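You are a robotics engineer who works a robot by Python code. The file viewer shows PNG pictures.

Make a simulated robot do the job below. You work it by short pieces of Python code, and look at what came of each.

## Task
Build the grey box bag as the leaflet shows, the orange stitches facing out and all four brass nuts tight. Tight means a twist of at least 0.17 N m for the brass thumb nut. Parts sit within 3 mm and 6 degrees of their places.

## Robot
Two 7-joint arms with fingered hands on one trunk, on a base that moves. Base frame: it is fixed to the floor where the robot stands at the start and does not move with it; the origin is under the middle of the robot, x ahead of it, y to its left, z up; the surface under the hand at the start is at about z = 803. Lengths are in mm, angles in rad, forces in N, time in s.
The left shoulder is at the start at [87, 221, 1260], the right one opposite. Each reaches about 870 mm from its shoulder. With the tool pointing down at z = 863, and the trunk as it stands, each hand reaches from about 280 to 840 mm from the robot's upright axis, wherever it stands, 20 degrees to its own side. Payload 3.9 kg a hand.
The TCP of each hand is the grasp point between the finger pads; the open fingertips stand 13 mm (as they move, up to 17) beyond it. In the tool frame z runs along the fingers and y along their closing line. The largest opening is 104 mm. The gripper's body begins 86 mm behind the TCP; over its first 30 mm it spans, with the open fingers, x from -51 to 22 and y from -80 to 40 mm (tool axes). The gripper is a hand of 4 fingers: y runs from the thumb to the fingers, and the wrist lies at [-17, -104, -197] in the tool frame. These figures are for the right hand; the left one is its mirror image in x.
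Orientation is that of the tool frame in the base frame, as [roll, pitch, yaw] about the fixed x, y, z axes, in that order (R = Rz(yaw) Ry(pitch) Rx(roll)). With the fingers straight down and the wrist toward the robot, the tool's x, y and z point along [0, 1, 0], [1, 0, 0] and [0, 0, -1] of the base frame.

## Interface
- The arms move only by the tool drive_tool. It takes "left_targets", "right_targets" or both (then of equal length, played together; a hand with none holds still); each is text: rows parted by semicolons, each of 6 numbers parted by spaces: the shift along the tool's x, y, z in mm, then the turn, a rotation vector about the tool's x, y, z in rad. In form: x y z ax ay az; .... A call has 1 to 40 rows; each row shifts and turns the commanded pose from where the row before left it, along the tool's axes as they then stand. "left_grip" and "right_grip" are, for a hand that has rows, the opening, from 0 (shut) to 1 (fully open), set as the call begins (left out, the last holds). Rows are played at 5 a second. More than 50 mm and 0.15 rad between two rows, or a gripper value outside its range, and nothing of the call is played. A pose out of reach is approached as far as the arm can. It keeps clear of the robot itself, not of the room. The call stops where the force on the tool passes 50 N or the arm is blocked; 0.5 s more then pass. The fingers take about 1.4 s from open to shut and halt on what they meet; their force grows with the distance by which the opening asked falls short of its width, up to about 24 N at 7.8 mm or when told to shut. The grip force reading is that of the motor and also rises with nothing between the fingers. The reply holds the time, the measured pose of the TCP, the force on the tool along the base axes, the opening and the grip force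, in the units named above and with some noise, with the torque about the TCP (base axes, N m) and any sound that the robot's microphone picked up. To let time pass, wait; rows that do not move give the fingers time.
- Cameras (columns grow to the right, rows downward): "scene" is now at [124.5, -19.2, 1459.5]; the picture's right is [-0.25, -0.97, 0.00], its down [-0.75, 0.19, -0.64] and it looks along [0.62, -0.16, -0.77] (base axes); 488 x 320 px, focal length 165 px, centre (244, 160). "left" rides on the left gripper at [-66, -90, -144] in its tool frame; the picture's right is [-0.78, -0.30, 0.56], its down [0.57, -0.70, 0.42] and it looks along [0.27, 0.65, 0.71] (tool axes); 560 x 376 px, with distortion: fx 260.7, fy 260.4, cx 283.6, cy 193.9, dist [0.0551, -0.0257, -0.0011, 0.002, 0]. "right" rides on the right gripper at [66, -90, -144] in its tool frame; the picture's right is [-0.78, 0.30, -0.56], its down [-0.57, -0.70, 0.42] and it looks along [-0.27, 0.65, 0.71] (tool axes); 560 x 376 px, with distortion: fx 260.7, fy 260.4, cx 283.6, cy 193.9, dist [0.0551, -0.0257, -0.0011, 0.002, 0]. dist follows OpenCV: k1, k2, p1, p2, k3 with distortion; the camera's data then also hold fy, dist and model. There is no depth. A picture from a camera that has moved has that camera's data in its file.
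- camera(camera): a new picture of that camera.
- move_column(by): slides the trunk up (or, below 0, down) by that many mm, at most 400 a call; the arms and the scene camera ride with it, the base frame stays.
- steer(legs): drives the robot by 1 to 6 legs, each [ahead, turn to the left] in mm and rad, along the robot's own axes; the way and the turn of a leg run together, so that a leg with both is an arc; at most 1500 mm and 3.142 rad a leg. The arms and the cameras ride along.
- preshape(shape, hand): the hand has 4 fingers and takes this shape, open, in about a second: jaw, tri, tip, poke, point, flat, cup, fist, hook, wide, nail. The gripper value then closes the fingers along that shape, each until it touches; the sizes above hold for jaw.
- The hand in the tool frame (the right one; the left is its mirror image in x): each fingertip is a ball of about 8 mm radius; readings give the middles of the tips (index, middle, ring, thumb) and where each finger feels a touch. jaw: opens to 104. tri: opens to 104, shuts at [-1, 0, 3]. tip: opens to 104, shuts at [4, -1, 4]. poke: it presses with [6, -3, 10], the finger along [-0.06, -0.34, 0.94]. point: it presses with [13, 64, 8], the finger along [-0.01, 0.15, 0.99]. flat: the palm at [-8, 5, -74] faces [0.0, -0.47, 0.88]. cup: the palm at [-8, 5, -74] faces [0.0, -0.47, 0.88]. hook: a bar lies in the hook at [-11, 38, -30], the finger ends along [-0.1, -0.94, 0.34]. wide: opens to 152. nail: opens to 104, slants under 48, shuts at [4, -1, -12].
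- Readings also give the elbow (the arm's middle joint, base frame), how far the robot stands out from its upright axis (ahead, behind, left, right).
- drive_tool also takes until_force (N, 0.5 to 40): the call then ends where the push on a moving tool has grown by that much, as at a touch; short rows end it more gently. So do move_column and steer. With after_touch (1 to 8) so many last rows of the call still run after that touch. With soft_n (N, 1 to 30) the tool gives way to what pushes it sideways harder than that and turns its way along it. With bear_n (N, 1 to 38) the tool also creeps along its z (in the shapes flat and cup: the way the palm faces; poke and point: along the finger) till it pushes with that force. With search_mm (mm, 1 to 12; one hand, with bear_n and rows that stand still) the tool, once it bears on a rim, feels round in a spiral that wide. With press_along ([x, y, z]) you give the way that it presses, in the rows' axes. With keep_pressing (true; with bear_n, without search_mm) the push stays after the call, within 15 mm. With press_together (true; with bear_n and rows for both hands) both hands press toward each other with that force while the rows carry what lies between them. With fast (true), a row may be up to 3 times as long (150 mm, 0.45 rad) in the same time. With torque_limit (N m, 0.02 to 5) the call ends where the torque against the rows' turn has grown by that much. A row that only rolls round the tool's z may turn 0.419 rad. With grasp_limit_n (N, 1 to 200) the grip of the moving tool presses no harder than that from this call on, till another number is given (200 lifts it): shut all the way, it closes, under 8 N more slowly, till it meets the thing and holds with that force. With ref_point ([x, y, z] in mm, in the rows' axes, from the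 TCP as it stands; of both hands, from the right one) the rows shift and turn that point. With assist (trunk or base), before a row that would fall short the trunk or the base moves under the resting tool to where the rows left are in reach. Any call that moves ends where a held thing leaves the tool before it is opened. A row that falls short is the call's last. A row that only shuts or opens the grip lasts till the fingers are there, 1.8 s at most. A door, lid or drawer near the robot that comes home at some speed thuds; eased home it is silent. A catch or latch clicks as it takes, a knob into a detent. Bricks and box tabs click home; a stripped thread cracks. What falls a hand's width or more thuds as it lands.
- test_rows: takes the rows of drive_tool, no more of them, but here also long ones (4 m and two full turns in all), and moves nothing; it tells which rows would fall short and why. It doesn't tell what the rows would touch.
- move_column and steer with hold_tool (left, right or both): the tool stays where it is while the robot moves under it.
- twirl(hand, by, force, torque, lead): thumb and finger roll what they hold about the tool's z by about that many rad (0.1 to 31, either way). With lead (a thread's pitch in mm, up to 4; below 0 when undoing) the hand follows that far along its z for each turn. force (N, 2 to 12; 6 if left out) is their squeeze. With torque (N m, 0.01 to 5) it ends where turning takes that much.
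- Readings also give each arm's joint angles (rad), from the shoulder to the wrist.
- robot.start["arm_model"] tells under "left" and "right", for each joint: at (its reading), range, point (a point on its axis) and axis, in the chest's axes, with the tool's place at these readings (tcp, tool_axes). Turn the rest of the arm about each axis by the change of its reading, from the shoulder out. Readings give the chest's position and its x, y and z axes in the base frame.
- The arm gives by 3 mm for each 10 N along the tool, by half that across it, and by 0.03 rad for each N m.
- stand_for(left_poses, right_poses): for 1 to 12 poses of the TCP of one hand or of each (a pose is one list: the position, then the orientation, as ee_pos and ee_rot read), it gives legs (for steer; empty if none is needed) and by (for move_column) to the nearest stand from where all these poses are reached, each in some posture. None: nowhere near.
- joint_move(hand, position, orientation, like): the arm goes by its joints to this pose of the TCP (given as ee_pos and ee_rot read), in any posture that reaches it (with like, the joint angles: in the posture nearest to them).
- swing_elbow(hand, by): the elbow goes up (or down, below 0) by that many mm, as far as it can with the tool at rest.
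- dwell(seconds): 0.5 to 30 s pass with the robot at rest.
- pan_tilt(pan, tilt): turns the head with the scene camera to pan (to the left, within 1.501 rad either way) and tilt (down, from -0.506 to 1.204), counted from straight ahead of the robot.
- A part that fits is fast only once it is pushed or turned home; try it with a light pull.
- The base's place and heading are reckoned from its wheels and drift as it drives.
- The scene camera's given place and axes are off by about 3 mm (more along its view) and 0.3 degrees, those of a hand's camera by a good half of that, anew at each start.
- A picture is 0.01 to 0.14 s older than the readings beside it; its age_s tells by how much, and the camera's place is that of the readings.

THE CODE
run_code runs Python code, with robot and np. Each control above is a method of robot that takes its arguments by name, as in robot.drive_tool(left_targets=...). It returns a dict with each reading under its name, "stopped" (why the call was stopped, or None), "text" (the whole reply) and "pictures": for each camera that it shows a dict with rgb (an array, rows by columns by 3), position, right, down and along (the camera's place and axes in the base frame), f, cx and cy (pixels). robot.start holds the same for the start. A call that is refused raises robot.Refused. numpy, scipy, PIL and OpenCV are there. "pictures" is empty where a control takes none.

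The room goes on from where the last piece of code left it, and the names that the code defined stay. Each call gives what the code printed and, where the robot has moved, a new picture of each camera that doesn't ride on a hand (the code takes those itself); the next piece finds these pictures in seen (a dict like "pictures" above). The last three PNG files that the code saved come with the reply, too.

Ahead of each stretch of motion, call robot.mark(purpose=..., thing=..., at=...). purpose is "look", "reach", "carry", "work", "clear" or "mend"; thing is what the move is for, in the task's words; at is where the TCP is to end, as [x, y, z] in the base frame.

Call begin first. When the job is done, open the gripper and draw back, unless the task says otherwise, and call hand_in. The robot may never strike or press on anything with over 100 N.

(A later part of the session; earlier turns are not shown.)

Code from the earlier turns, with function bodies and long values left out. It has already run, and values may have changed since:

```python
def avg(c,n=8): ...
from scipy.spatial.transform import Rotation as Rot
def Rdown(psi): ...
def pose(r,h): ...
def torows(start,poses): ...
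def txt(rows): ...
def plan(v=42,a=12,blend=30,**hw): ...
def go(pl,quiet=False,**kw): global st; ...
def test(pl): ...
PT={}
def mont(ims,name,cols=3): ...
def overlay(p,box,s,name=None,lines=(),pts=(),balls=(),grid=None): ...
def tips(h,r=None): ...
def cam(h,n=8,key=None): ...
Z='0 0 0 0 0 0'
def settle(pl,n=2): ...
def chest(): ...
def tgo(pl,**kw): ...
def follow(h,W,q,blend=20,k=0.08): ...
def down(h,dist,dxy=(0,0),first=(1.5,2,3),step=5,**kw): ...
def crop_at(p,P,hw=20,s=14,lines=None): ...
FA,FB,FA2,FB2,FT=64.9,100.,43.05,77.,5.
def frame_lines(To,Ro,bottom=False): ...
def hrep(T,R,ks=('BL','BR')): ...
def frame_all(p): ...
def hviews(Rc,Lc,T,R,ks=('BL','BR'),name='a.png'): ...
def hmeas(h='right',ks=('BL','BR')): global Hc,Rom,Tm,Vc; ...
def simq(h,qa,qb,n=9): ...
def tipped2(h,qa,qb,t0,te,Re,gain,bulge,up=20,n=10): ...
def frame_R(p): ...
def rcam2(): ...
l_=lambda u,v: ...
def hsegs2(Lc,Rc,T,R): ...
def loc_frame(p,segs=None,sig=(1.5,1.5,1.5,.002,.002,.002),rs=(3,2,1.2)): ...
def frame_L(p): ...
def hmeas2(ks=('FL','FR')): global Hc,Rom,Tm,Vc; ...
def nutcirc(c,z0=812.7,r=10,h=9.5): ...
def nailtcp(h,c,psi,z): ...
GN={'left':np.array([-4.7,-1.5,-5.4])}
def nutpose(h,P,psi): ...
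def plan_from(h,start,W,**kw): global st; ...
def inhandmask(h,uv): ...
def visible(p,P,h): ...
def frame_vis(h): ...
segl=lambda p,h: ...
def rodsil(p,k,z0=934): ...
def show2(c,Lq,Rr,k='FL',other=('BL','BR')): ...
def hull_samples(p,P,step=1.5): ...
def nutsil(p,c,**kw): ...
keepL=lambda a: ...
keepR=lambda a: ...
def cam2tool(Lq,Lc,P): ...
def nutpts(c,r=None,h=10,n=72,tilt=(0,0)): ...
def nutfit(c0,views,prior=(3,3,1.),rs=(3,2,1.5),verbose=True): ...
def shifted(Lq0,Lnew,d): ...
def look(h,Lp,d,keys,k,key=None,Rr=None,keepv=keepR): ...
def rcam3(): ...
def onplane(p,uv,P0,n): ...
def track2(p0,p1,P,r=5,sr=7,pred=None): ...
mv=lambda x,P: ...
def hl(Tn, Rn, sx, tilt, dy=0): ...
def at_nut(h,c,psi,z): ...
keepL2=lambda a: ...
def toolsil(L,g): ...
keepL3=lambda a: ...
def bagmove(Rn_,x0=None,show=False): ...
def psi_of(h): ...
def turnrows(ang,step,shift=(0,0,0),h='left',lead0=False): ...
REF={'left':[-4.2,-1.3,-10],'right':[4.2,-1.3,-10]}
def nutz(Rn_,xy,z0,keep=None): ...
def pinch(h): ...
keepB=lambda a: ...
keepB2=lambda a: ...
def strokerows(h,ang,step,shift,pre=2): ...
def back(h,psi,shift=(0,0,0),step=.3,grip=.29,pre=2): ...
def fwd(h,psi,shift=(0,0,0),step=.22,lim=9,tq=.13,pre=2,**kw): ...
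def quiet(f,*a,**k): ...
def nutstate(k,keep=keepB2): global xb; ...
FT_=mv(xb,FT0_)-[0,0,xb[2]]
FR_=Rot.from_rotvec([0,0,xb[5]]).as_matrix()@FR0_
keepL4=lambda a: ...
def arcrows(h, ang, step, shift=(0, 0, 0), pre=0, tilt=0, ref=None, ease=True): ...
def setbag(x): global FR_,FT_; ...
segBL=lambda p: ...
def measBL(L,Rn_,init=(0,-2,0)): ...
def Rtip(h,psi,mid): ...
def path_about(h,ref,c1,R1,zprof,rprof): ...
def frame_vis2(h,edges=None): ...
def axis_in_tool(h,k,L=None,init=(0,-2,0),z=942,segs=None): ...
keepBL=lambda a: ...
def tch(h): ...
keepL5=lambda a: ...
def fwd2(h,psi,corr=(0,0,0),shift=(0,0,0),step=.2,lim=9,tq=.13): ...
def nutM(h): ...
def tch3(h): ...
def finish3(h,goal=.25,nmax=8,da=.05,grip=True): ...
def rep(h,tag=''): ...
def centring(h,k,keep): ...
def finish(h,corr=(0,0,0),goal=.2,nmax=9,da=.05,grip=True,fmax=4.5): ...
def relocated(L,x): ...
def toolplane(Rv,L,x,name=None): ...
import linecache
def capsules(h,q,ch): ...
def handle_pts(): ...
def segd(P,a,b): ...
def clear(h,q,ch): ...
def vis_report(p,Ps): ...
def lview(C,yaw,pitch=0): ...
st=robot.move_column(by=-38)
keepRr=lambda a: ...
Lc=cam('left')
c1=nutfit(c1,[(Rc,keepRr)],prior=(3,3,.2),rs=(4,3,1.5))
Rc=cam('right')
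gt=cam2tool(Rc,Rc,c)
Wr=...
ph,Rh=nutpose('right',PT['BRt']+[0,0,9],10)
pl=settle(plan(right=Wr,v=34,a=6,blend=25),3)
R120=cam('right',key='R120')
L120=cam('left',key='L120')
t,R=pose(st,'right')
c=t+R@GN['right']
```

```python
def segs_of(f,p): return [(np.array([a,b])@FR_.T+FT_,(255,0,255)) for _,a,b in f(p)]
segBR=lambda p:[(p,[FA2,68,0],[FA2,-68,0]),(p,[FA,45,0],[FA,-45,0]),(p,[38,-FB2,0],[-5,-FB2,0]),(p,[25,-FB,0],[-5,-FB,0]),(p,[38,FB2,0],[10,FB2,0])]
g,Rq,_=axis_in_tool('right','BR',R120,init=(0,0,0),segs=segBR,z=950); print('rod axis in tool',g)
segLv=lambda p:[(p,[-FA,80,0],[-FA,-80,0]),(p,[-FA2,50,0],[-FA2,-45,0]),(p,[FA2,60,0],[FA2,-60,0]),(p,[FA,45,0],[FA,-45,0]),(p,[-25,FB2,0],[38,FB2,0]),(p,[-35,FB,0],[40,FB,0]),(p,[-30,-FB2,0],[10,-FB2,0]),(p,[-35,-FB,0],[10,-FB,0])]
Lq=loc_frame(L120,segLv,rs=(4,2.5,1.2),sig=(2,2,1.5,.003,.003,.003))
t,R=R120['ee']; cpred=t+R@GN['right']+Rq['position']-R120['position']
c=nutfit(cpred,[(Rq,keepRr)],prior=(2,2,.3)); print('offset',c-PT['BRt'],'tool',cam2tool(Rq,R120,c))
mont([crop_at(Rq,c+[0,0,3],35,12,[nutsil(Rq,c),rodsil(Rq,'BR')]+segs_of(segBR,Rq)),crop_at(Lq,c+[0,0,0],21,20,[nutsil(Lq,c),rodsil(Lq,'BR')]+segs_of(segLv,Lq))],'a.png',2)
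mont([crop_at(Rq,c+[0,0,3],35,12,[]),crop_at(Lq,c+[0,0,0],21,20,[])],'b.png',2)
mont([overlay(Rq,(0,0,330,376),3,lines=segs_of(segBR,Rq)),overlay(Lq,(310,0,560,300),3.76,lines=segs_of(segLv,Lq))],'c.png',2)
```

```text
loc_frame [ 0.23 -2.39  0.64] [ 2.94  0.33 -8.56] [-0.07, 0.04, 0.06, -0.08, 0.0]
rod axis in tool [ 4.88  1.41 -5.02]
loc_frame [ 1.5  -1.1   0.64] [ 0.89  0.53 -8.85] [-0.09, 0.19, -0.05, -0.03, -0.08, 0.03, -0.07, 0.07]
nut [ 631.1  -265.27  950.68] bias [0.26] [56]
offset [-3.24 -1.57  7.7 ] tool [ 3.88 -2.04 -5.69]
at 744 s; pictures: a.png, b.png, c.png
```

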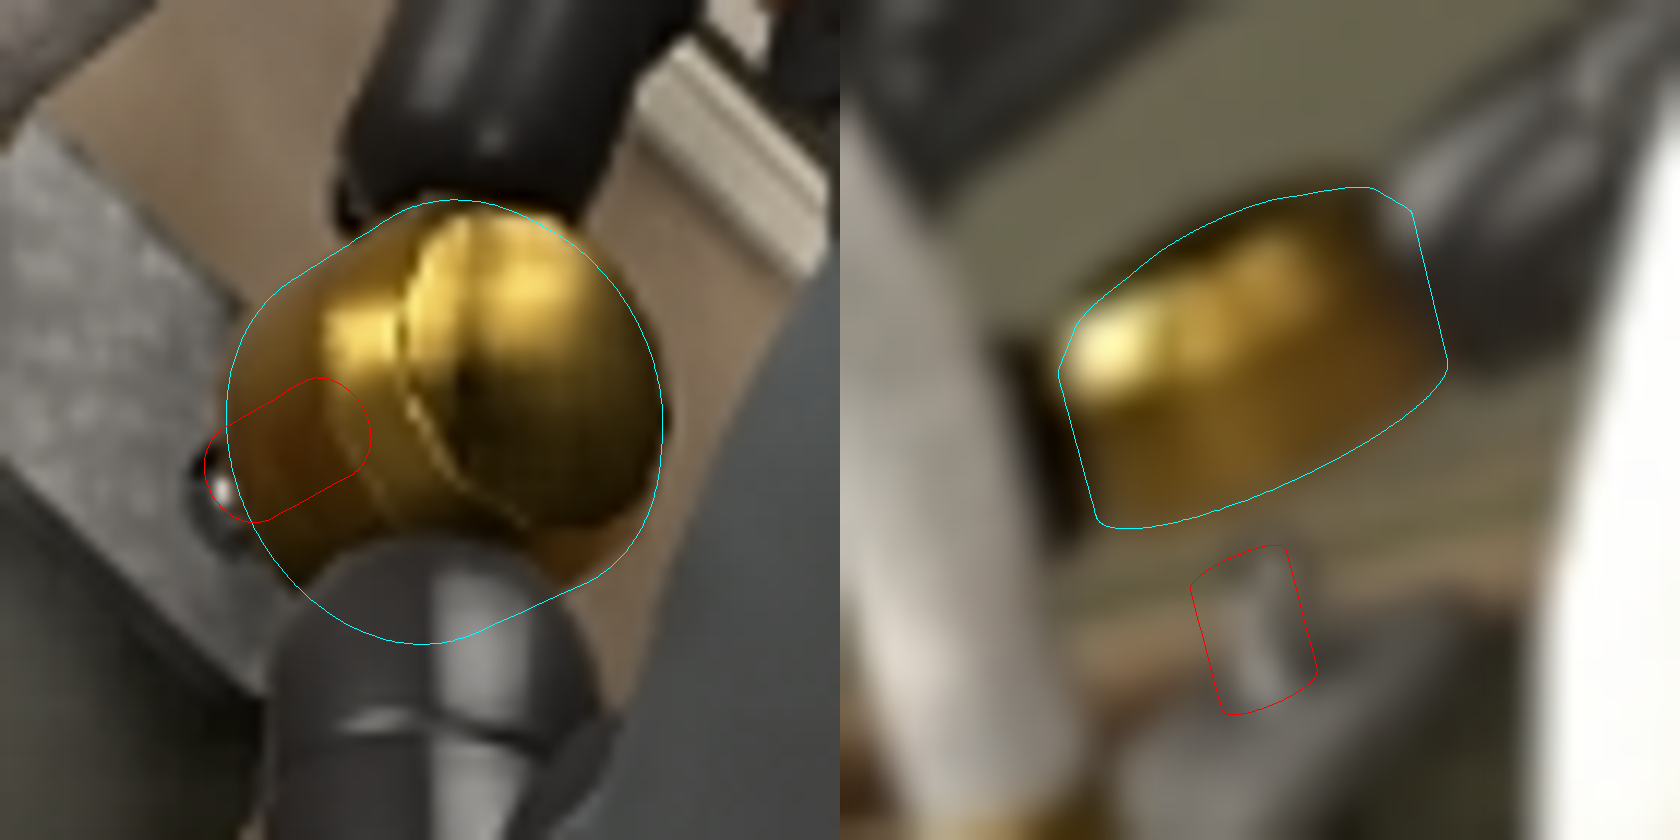

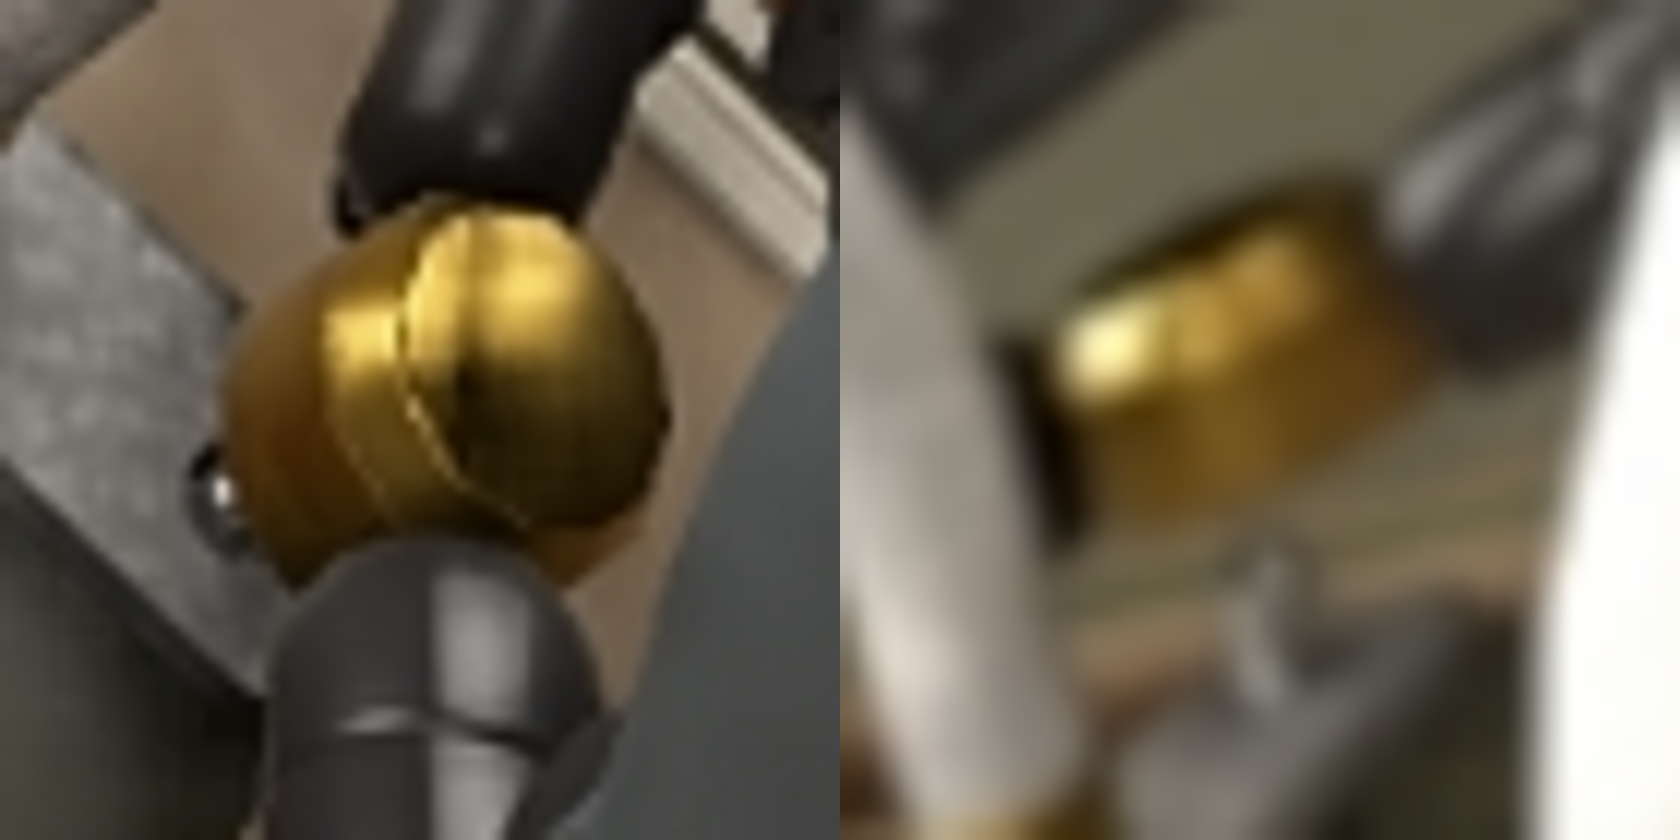

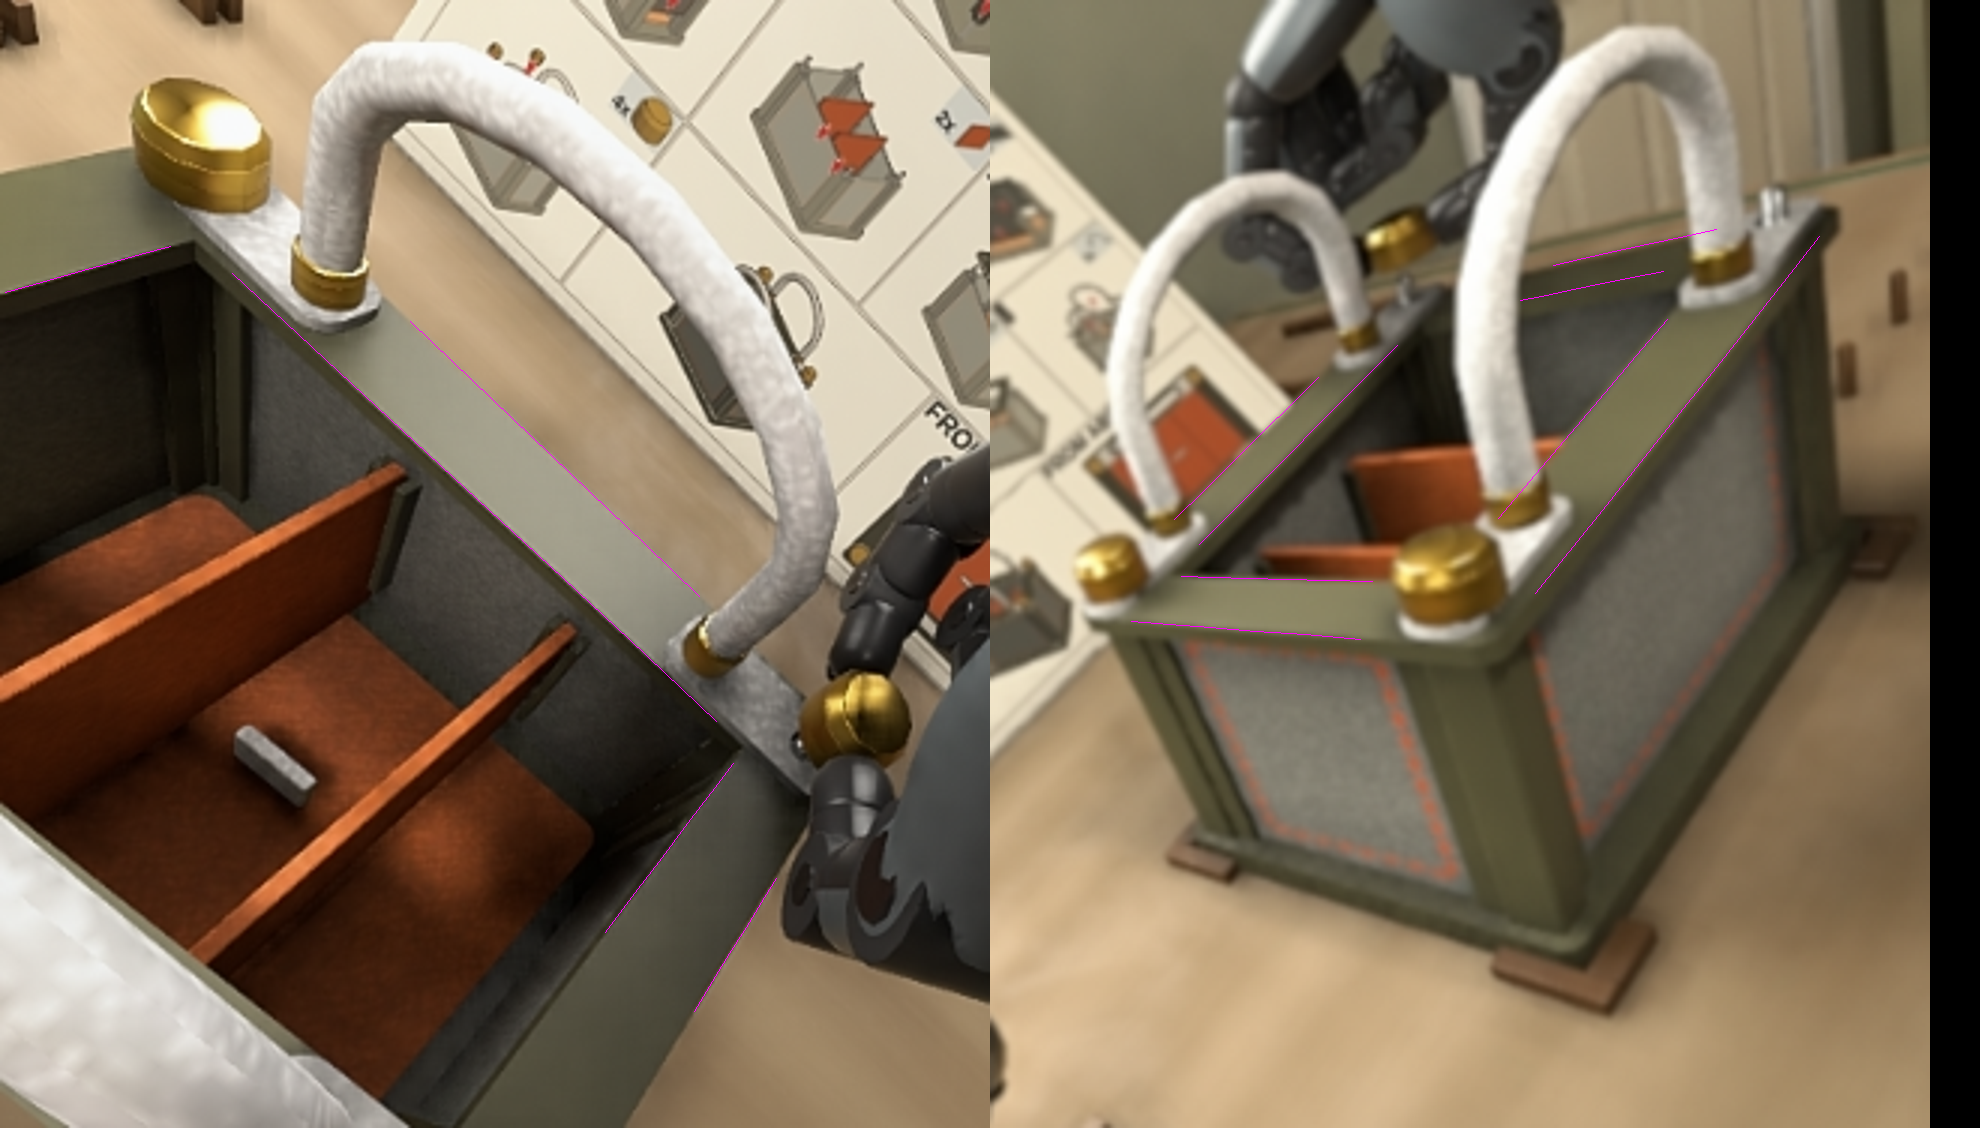

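```python
t,R=pose(st,'right')
P=[(t+np.array([2.1,1.5,-4.8])*s,R) for s in (.4,.8,1)]
go(settle({'right_targets':txt(torows((t,R),P))},2),quiet=True); rep('right')
RODBR=PT['BRt']+[-1.2,0,0]
Lview=Lq
def lv(n=6):
    q=dict(Lview); q['rgb']=avg('left',n)['rgb']; return q
def measR(k,rod,segs,init=(0.2,-2.4,.6),name='a.png'):
    Rc=cam('right'); g,Rq,_=axis_in_tool('right',k,Rc,init=init,segs=segs,z=946); Lq=lv()
    t,R=Rc['ee']; cpred=t+R@GN['right']+Rq['position']-Rc['position']
    c=nutfit(cpred,[(Rq,keepRr),(Lq,lambda a:(a>250)|(a<100)&(a>70))],prior=(2,2,.7)); print('offset',c-rod,'tool',cam2tool(Rq,Rc,c),'pred',cpred-rod)
    rs=lambda p:(rodsil(p,k)[0]+rod-PT[k+'t'],(255,0,0))
    mont([crop_at(Rq,c+[0,0,3],35,12,[nutsil(Rq,c),rs(Rq)]),crop_at(Lq,c+[0,0,0],21,20,[nutsil(Lq,c),rs(Lq)])],name,2)
    return Rq,c
Rq,c=measR('BR',RODBR,segBR)
```

```text
t 744.6 psi 9.6 pinch [ 634.7 -260.7  940.8] F [-0.7, 0.2, -1.8] M [0.02, 0.03, 0.0] w 16.3 g 5.1   []
loc_frame [ 0.24 -1.02 -0.88] [ 3.16  0.67 -9.11] [-0.05, 0.05, 0.01, -0.03, -0.03]
nut [ 633.84 -265.04  946.07] bias [0.28 0.19] [55, 15]
offset [ 0.7  -1.34  3.09] tool [ 3.83 -2.17 -5.76] pred [ 1.9  -0.82  3.05]
at 745 s; pictures: scene, a.png
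```

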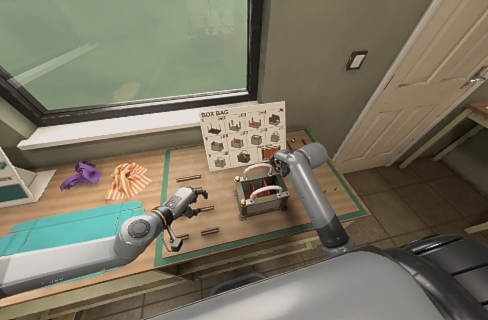

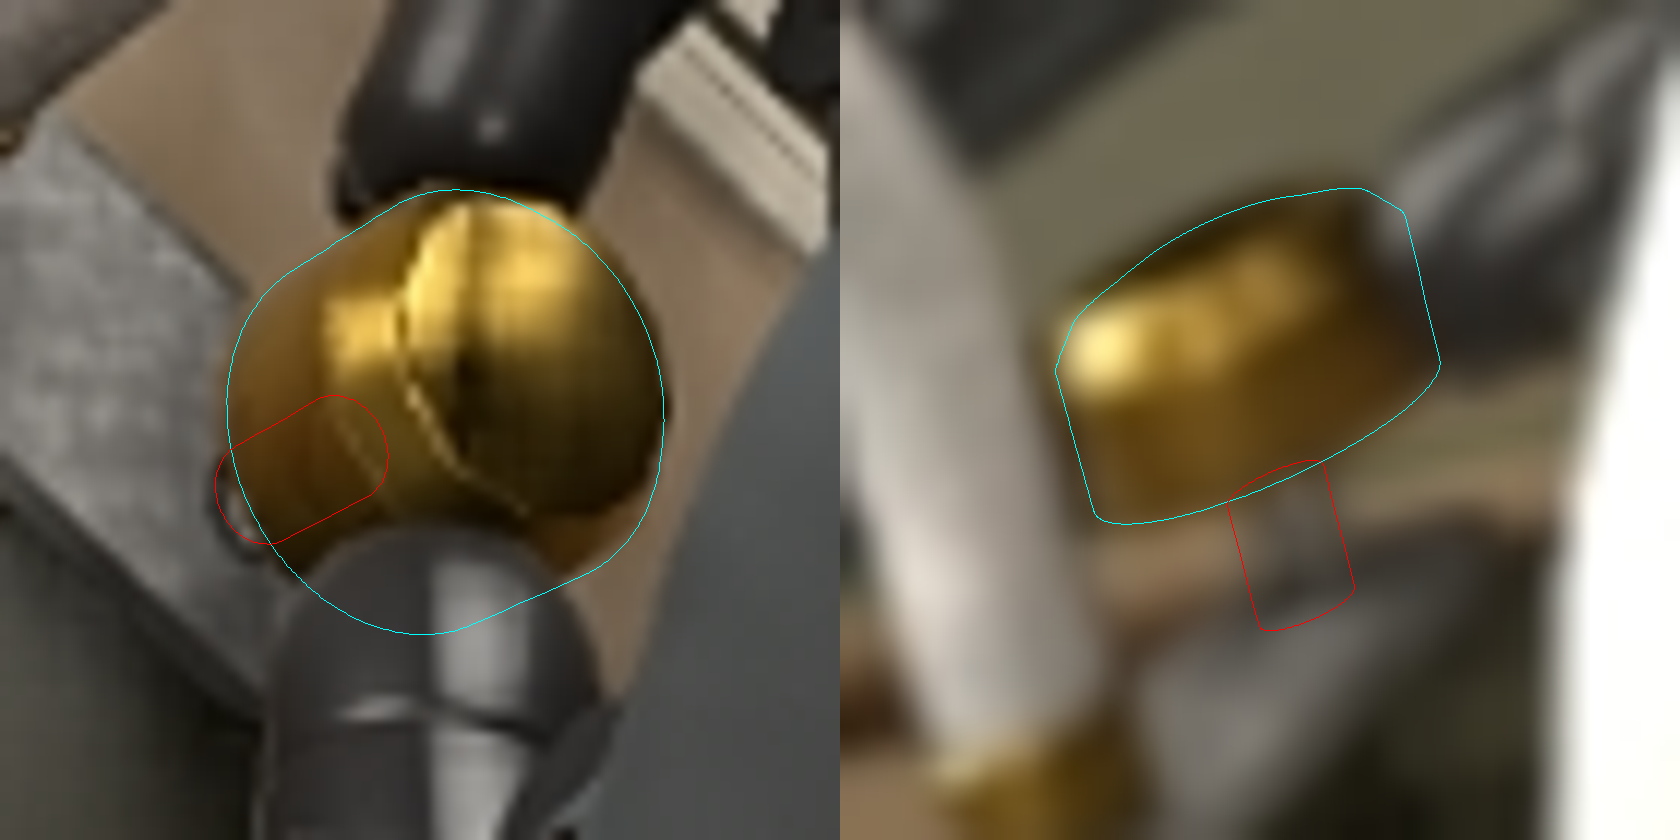

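```python
t,R=pose(st,'right')
P=[(t+[-0.9,1.1,-z],R) for z in (0.8,2,3.2,4.4,5.6,6.8,8,9,10,11)]
go({'right_targets':txt(torows((t,R),P))},until_force=2,quiet=True); rep('right'); print(st['right_fingertips'],st.get('right_touch'))
Rq,c=measR('BR',RODBR,segBR,init=(.2,-1.5,0))
```

```text
t 746.8 psi 9.6 pinch [ 635.  -261.7  932.8] F [-0.2, -0.5, -1.0] M [0.03, -0.01, -0.02] w 16.1 g 5.3 stopped in row 8 (right hand): the force on the tool changed by as much as was asked; the  {'stopped in row 8 (right hand)': "the force on the tool changed by as much as was asked; the commanded pose now lies on the row's line, as far along as the tool got"} 
[[8.5, 14.5, -11.7], [-10.8, -2.0, -55.7], [-30.0, -4.5, -61.7], [-0.1, -18.6, -12.7]] [[7.5, 8.4, -11.7], None, None, [2.3, -11.6, -15.3]]
loc_frame [-0.69 -1.07  0.17] [ 3.65  0.47 -7.93] [-0.03, 0.02, 0.0, -0.07, -0.0]
nut [ 633.61 -265.59  938.55] bias [0.3 0.3] [53, 12]
offset [ 0.47 -1.89 -4.43] tool [ 3.22 -1.96 -5.8 ] pred [ 1.27 -0.98 -4.5 ]
at 747 s; pictures: scene, a.png
```

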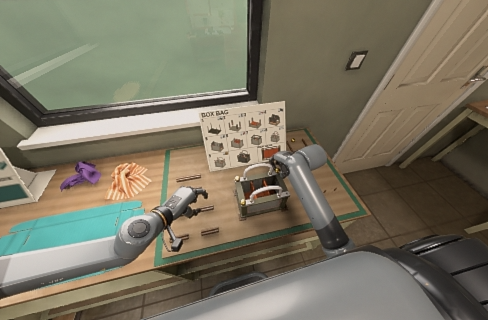

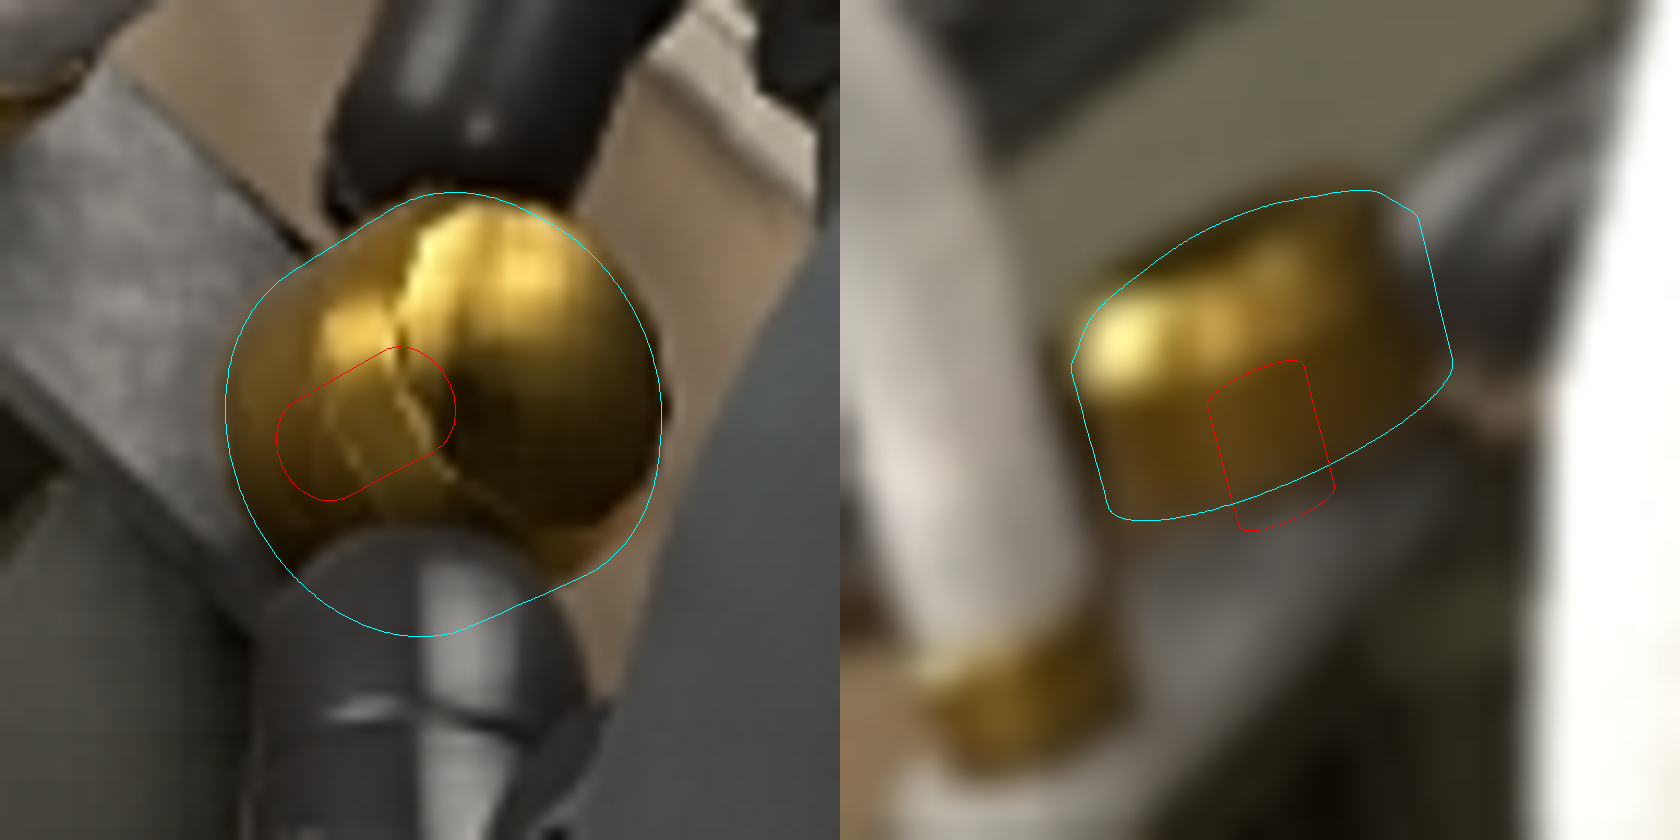

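```python
REF['right']=[3.6,-1.9,-10]
robot.mark(purpose='work',thing='brass nut',at=(pose(st,'right')[0]).tolist())
go({'right_targets':strokerows('right',np.radians(48),.12,(0,0,0),pre=2)},ref_point=REF['right'],bear_n=2,torque_limit=.12,quiet=True); rep('right','start'); print(st['right_fingertips'],st.get('right_touch'),st['right_joint angles'])
Rc=cam('right'); Lq=lv()
g,Rq,_=axis_in_tool('right','BR',Rc,init=(0,-1.5,0),z=938); print(g)
t,R=Rc['ee']; cpred=t+R@GN['right']+Rq['position']-Rc['position']
c=nutfit(cpred,[(Rq,keepRr),(Lq,lambda a:(a>250)&(a<320))],prior=(2,2,.7)); print('offset',c-RODBR,'tool',cam2tool(Rq,Rc,c),'pred',cpred-RODBR)
mont([overlay(Rq,(100,120,400,376),3.3,lines=[nutsil(Rq,c)]+segs_of(frame_vis2('right'),Rq)),crop_at(Lq,c+[0,0,0],28,15,[nutsil(Lq,c)])],'a.png',2)
```

```text
start t 749.1 psi -38.1 pinch [ 632.8 -261.   931.9] F [-0.1, 0.1, 0.7] M [-0.02, -0.01, 0.04] w 16.7 g 5.3   []
[[8.5, 14.5, -11.7], [-10.8, -2.0, -55.7], [-30.0, -4.5, -61.7], [2.3, -17.5, -13.5]] [[6.5, 8.6, -11.9], None, None, [3.0, -11.7, -14.0]] [-0.11, -0.051, -0.192, 2.007, -0.522, -1.438, 0.747]
loc_frame [ 1.31 -1.76  0.12] [ 0.68 -0.37 -5.72] [-0.01, -0.0, -0.02]
[ 4.57 -1.68 -6.04]
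nut [ 633.77 -266.33  937.67] bias [0.52 0.14] [46, 5]
offset [ 0.62 -2.63 -5.31] tool [ 2.16 -0.5  -5.72] pred [ 1.41 -0.63 -5.46]
at 749 s; pictures: scene, a.png
```

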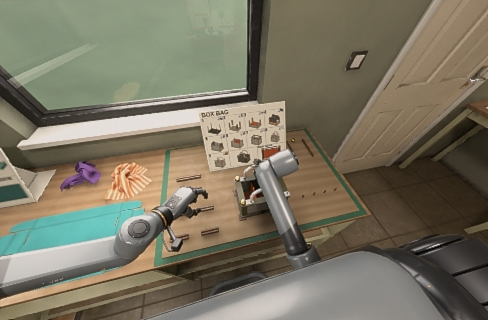

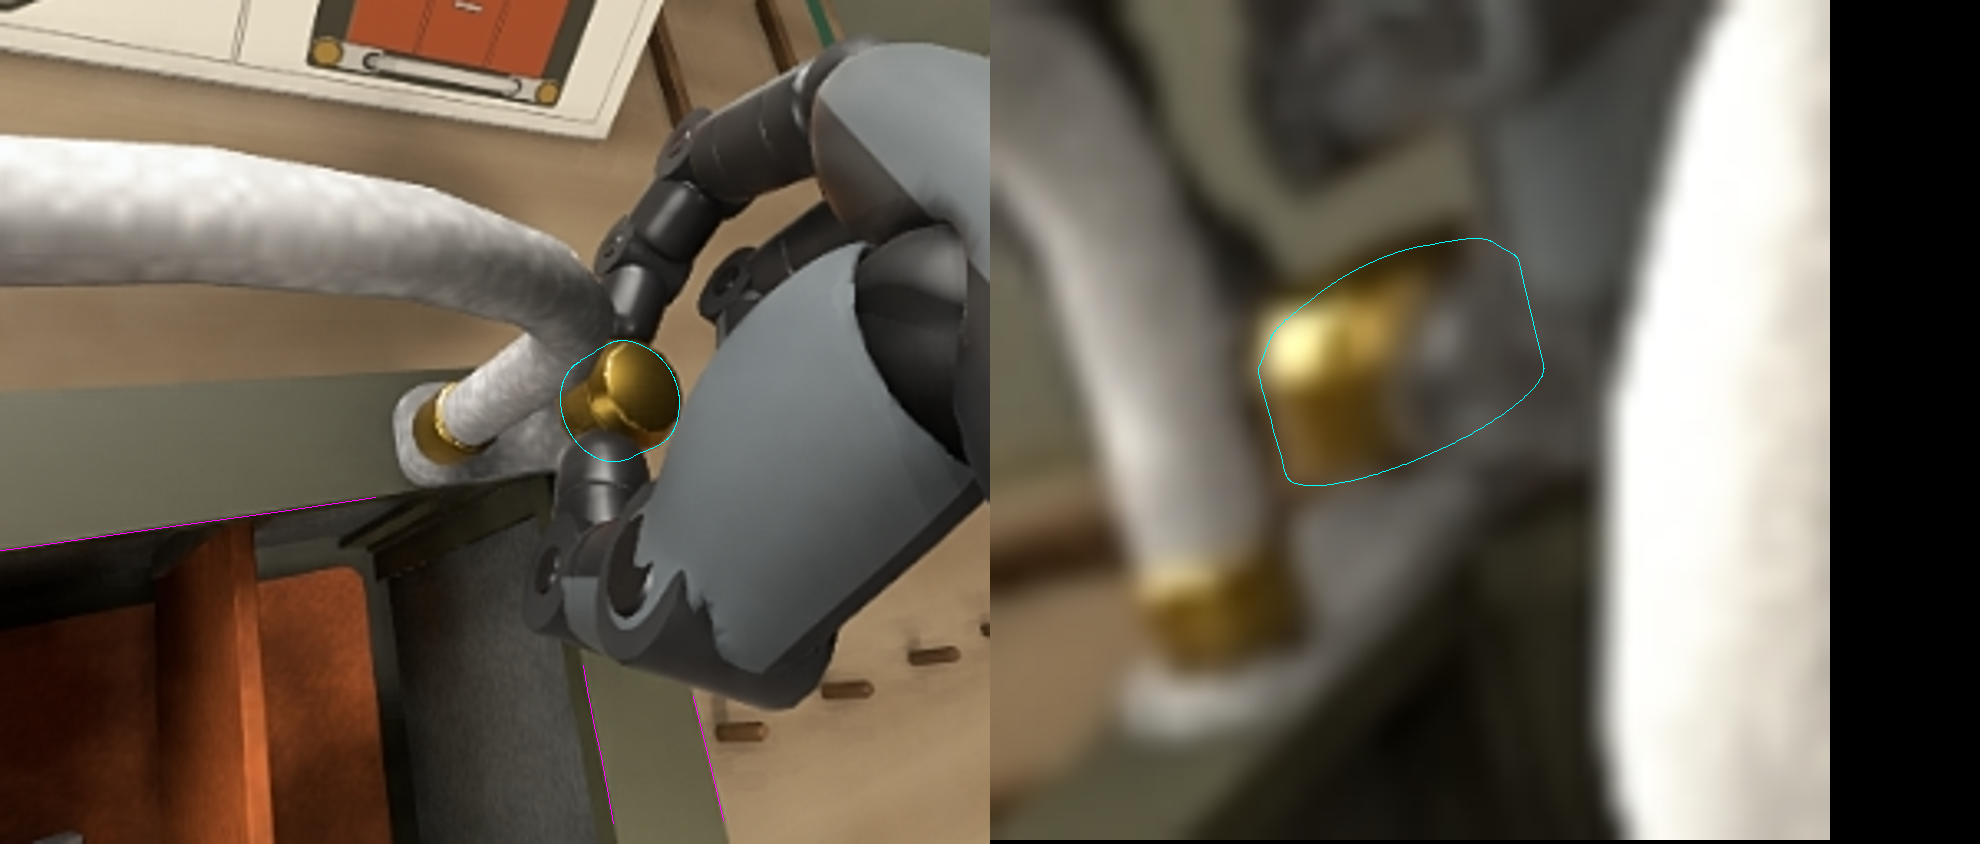

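```python
cn=np.array([633.8,-262.9])
robot.mark(purpose='reach',thing='brass nut, with three fingers',at=[cn[0],cn[1],949])
rows=path_about('right',[3,-1.2,0],[*cn,968],Rdown(-5),[0,.01,.08,.25,.5,.75,.93,1],[.01,.02,.06,.2,.42,.68,.9,1])
go({'right_targets':rows},right_grip=0.30,quiet=True); rep('right','up')
st=robot.preshape(shape='tri',hand='right')
REF['right']=[-1.3,0.3,3]
rows=path_about('right',[-1.3,0.3,0],[*cn,949.0],Rdown(22),[0,0,.02,.1,.3,.6,.88,1],[.06,.2,.38,.56,.74,.88,.97,1])
go({'right_targets':rows+'; '+Z+'; '+Z},right_grip=0.28,quiet=True); rep('right','down'); print(st['right_fingertips'],tips('right')[[0,1,3]],st.get('right_touch'))
keepR4=lambda a:keepL4((180-a)%360)
Rc=cam('right'); Lq=lv()
g,Rq,_=axis_in_tool('right','BR',Rc,init=(0,-1.5,0),z=938); print(g)
c=nutfit([633.7,-265.5,937.7],[(Rq,keepR4),(Lq,lambda a:(a>250)&(a<340))],prior=(2,2,.7)); print('offset',c-RODBR,'tool',cam2tool(Rq,Rc,c))
mont([overlay(Rq,(100,120,400,376),3.3,lines=[nutsil(Rq,c)]+segs_of(frame_vis2('right'),Rq)),crop_at(Lq,c+[0,0,0],28,15,[nutsil(Lq,c)])],'a.png',2)
```

```text
up t 751.1 psi -5.2 pinch [ 635.  -262.5  967.4] F [-0.6, 0.1, -0.8] M [0.0, 0.02, -0.03] w 30.9 g 0.0   []
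down t 754.2 psi 21.8 pinch [ 633.  -263.3  949.3] F [0.2, -0.1, -0.3] M [0.0, 0.02, 0.01] w 29.8 g 0.0   []
[[9.2, 21.5, 4.7], [-10.6, 23.4, 4.5], [-30.1, -7.2, -53.4], [0.2, -23.1, 2.9]] [[ 648.73 -245.63  944.71]
 [ 657.86 -263.3   944.8 ]
 [ 610.68 -270.59  946.34]] None
loc_frame [-0.31  0.24 -0.55] [ 0.03 -0.19 -7.73] [0.06, -0.05, 0.01, 0.11, 0.04, -0.08]
[-0.47  2.64 10.77]
nut [ 634.79 -266.27  936.83] bias [0.62 0.27] [36, 10]
offset [ 1.65 -2.57 -6.15] tool [-3.03  2.12 11.92]
at 754 s; pictures: scene, a.png
```

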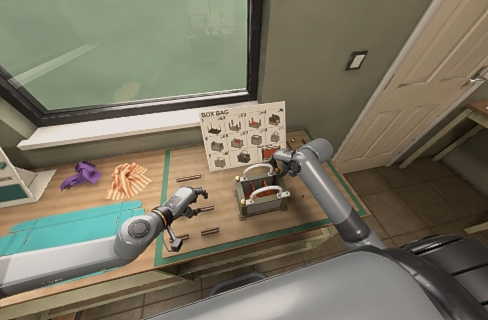

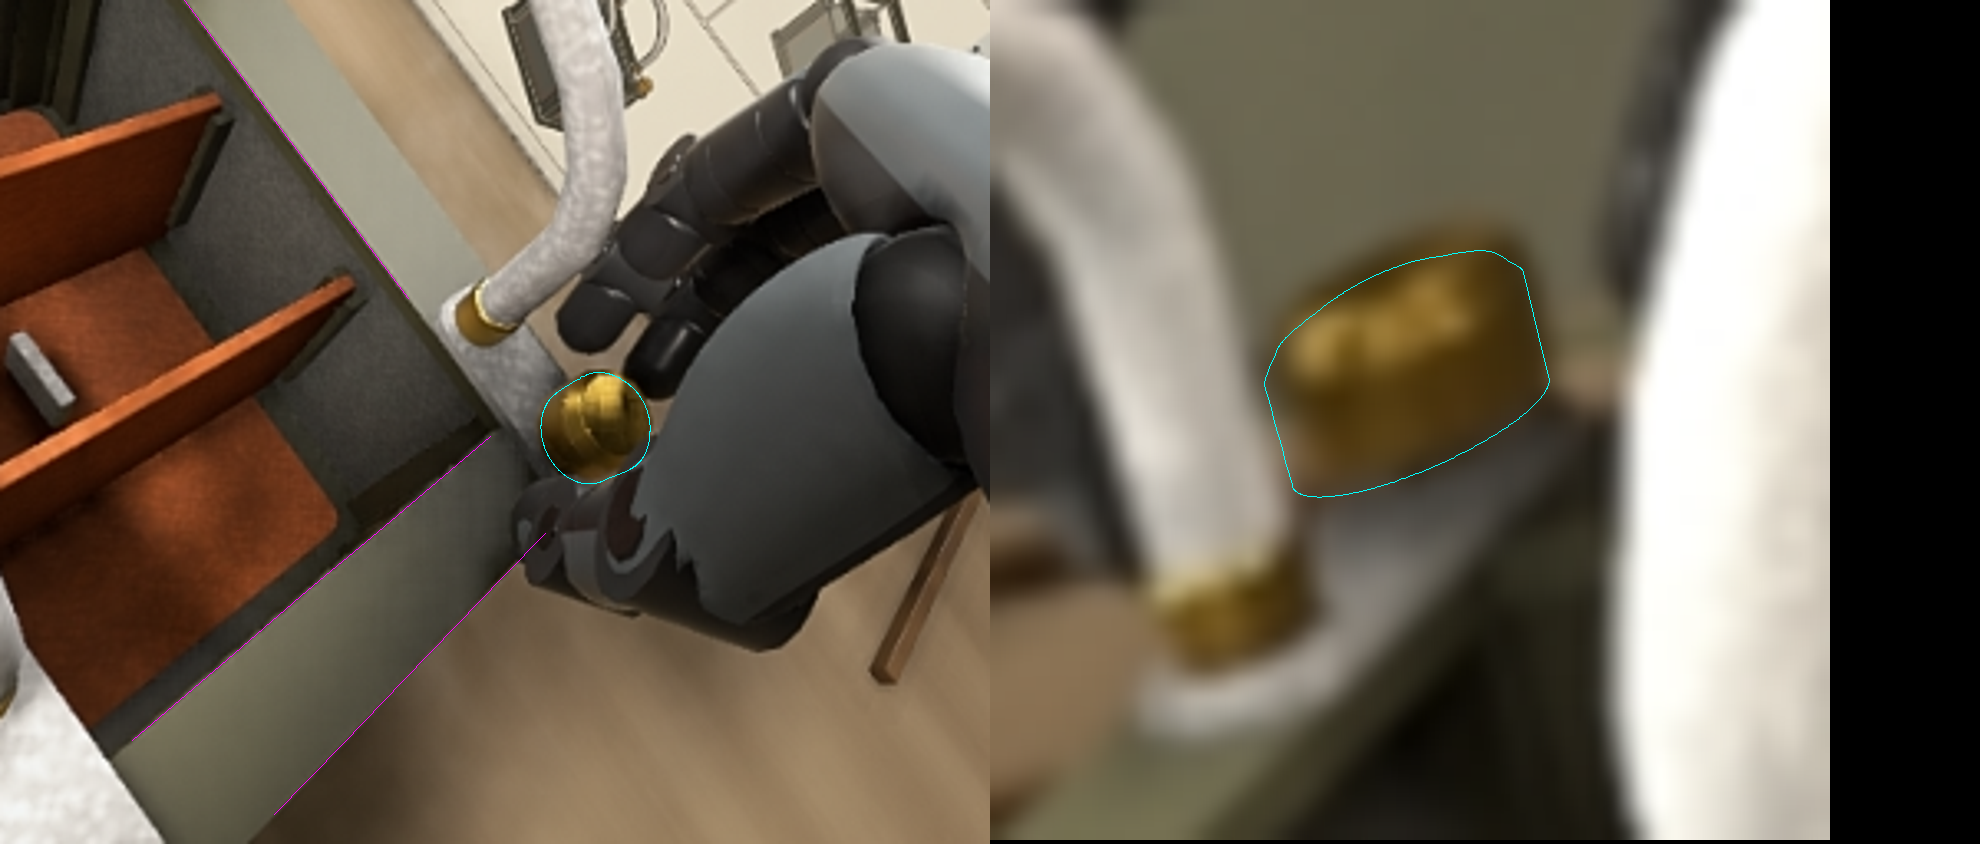

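```python
PT['BRt']=np.array([633.6,-265.3,943.0])
def bagL(q=None,pr=True):
    q=q or lv(); T,R,x,res=edgefit_q(FT_,FR_,segLv(q),prior=(3,3,3,.05,.05,.05),rs=(3,2,1.2),pivot=(0,0,0))
    d=T-FT_; a=np.degrees(Rot.from_matrix(R@FR_.T).as_rotvec())
    if pr: print('   frame moved',d.round(1),'deg',a.round(2))
    return q,d,a
def nuth(k,init=(0,-.5,-.3),z0=937):
    Rc=cam('right',n=6); g,Rq,_=quiet(axis_in_tool,'right',k,Rc,init=init,z=z0)
    c=nutfit(np.r_[PT[k+'t'][:2],z0],[(Rq,keepR4)],prior=(.4,.4,2),verbose=False); g2=cam2tool(Rq,Rc,c)
    print('   axis',g.round(1),'nut',g2.round(1),'z %.1f'%c[2]); return g2,Rq,c
bagL()
robot.mark(purpose='work',thing='brass nut',at=(pose(st,'right')[0]-[0,0,3]).tolist())
REF['right']=[-1.4,0.8,3]
log=[]
fwd2('right',-48,(-0.3,0.6,1.0),(0,0,-0.2),step=.2,lim=9,tq=.13); rep('right','fwd '); print(st['right_fingertips'],tch3('right'))
q,d,a=bagL(); Rc=cam('right',n=4); log.append((Rc,q))
mont([overlay(Rc,(200,150,360,310),5,lines=[toolsil(Rc,[-1.4,.8,10.3])]),crop_at(q,np.r_[PT['BRt'][:2],940],28,14,[])],'a.png',2)
```

```text
frame moved [-0.6  0.8  0.4] deg [0.15 0.07 0.08]
fwd  t 756.8 psi -48.0 pinch [ 634.8 -263.   947.9] F [0.7, 2.3, 0.0] M [-0.01, -0.01, 0.02] w 14.4 g 7.0   []
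[[8.2, 13.8, 3.2], [-10.7, 14.3, 4.3], [-30.0, -5.5, -64.2], [0.2, -16.3, 3.4]] [[4.2, 10.2, 5.3], [-6.8, 9.4, 4.1], [-0.4, -8.9, 2.3]]
   frame moved [-0.8 -0.2  0.1] deg [ 0.15  0.02 -0.05]
at 757 s; pictures: scene, a.png
```

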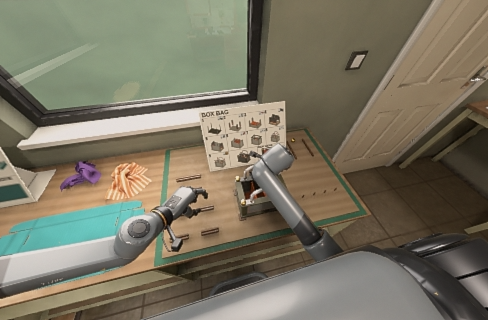

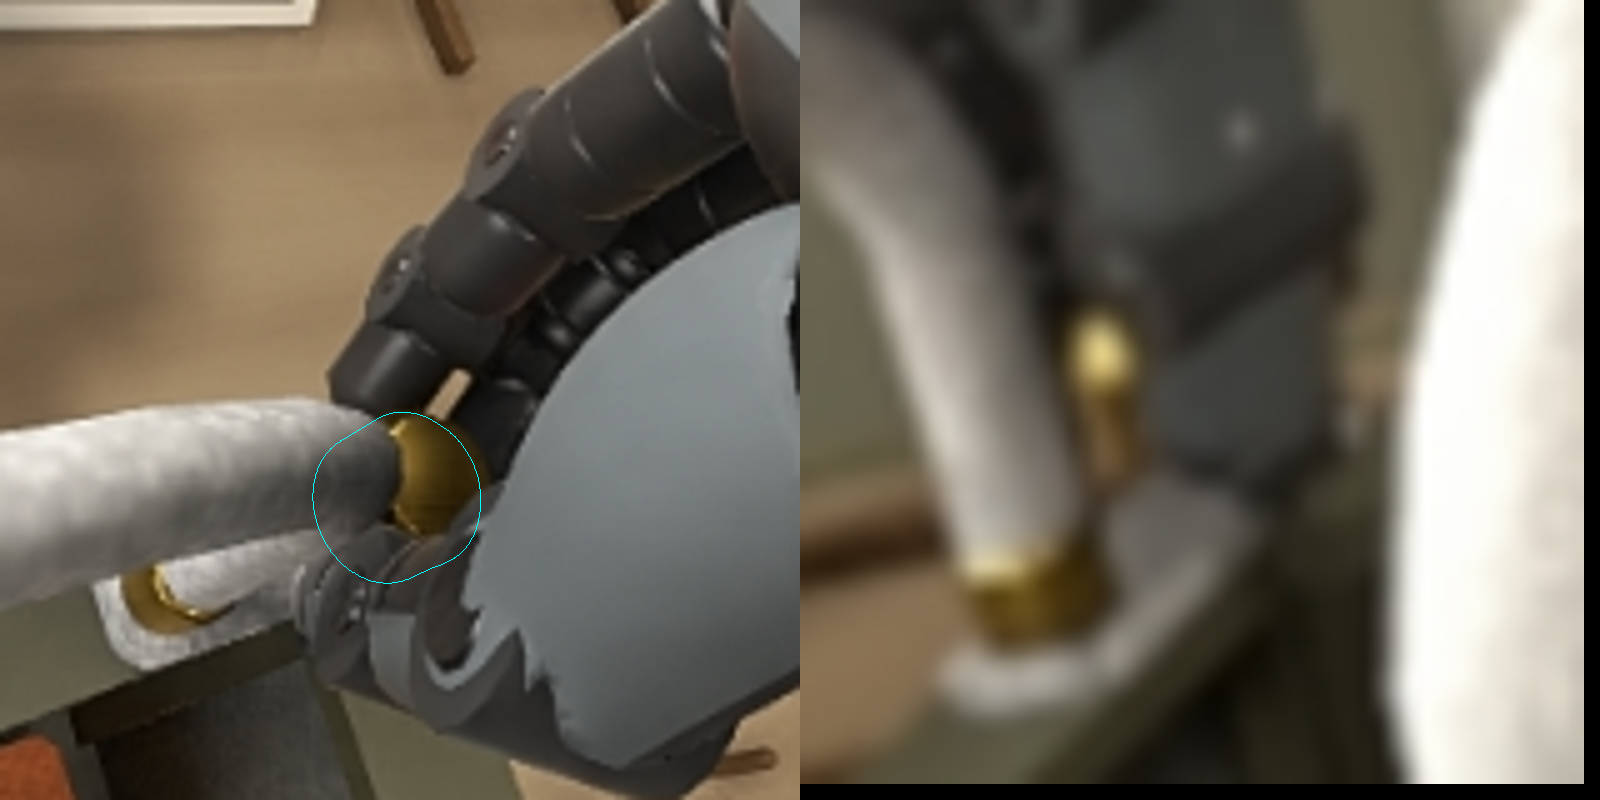

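```python
REF['right']=[-0.9,1.2,3]
log=[]; zn=937.6
def cycle(k,pa,pb,gz,shift=(-0.5,0.8,0),lim=9,tq=.13,meas=True):
    global zn
    back('right',pa,(-shift[0],-shift[1],0),pre=2,grip=.28); rep('right','back')
    g,Rq,c=nuth(k,z0=zn); zn=c[2]
    cr=np.clip((g-np.array([REF['right'][0],REF['right'][1],gz]))*[.6,.6,.6],-1.2,1.2)
    fwd2('right',pb,cr,(shift[0],shift[1],-0.2),step=.22,lim=lim,tq=tq); rep('right','fwd '); print('   ',np.round(cr,1),tch3('right'))
    q,d,a=bagL(); log.append((Rq,c,q))
    return bool(st['stopped']) or st['right_moment'][2]>.09 or np.abs(st['right_contact_force']).max()>4 or np.abs(a[:2]).max()>.6
for i in range(4):
    if cycle('BR',24,-48,10.5): break
mont([crop_at(Rq,c+[0,0,5],30,7,[nutsil(Rq,c)]) for Rq,c,q in log]+[crop_at(q,np.r_[PT['BRt'][:2],940],30,7,[]) for Rq,c,q in log],'a.png',len(log))
```

```text
back t 758.9 psi 24.1 pinch [ 634.8 -263.8  948.3] F [1.0, -0.4, -0.7] M [0.05, 0.01, -0.03] w 29.9 g 0.1   []
   axis [-0.3 -0.1 10.5] nut [-0.7 -0.4  9.6] z 938.4
fwd  t 761.3 psi -48.0 pinch [ 633.5 -263.5  947.5] F [-0.6, -2.5, -0.3] M [-0.03, -0.01, 0.02] w 14.2 g 9.1   []
    [ 0.1 -1.  -0.5] [[6.0, 11.2, 3.5], [-6.9, 8.6, 2.8], [-1.1, -8.9, 1.7]]
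   frame moved [-0.7  1.2  0.6] deg [0.13 0.13 0.11]
back t 763.5 psi 24.0 pinch [ 634.3 -264.6  948.1] F [-0.3, -0.4, -0.7] M [0.01, -0.03, -0.01] w 29.5 g 0.0   []
   axis [ 1.   1.4 10.2] nut [ 0.9  1.2 10.3] z 938.4
fwd  t 766.0 psi -48.3 pinch [ 634.3 -263.3  948.5] F [1.9, -0.8, 1.3] M [-0.01, -0.04, 0.04] w 11.5 g 9.0   []
    [ 1.1 -0.  -0.1] [[4.5, 7.2, 3.7], [-8.5, 8.8, 3.3], [-1.5, -9.8, 2.2]]
   frame moved [-0.8  0.7  0.4] deg [ 0.15  0.11 -0.15]
back t 768.0 psi 24.3 pinch [ 633.9 -264.1  948. ] F [0.2, -1.0, -0.7] M [0.01, 0.0, 0.0] w 30.1 g 0.0   []
   axis [-0.5  1.2 10.3] nut [-0.9  0.8 10.3] z 938.4
fwd  t 770.3 psi -48.3 pinch [ 633.8 -262.5  948.4] F [-0.3, -3.3, -0.3] M [-0.03, -0.07, -0.02] w 13.4 g 9.4   []
    [ 0.  -0.2 -0.1] [[5.8, 11.0, 4.4], [-8.8, 7.3, 3.3], [0.8, -9.8, 1.3]]
   frame moved [-0.7  1.1  0.6] deg [0.11 0.08 0.13]
back t 772.3 psi 24.4 pinch [ 633.2 -262.7  949.8] F [-1.1, -0.5, -0.5] M [0.0, 0.0, -0.01] w 28.2 g 0.1   []
   axis [-1.1  2.  11. ] nut [-1.7  1.4 11.6] z 937.8
fwd  t 775.4 psi -48.1 pinch [ 634.3 -260.8  948.7] F [-0.5, -2.2, -1.7] M [0.03, 0.03, 0.02] w 14.1 g 6.4   []
    [-0.5  0.1  0.7] [[3.3, 10.4, 2.5], [-6.7, 10.2, 3.2], [-0.2, -9.9, 1.3]]
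   frame moved [-0.5  1.4  0.7] deg [0.15 0.14 0.19]
at 775 s; pictures: scene, a.png
```

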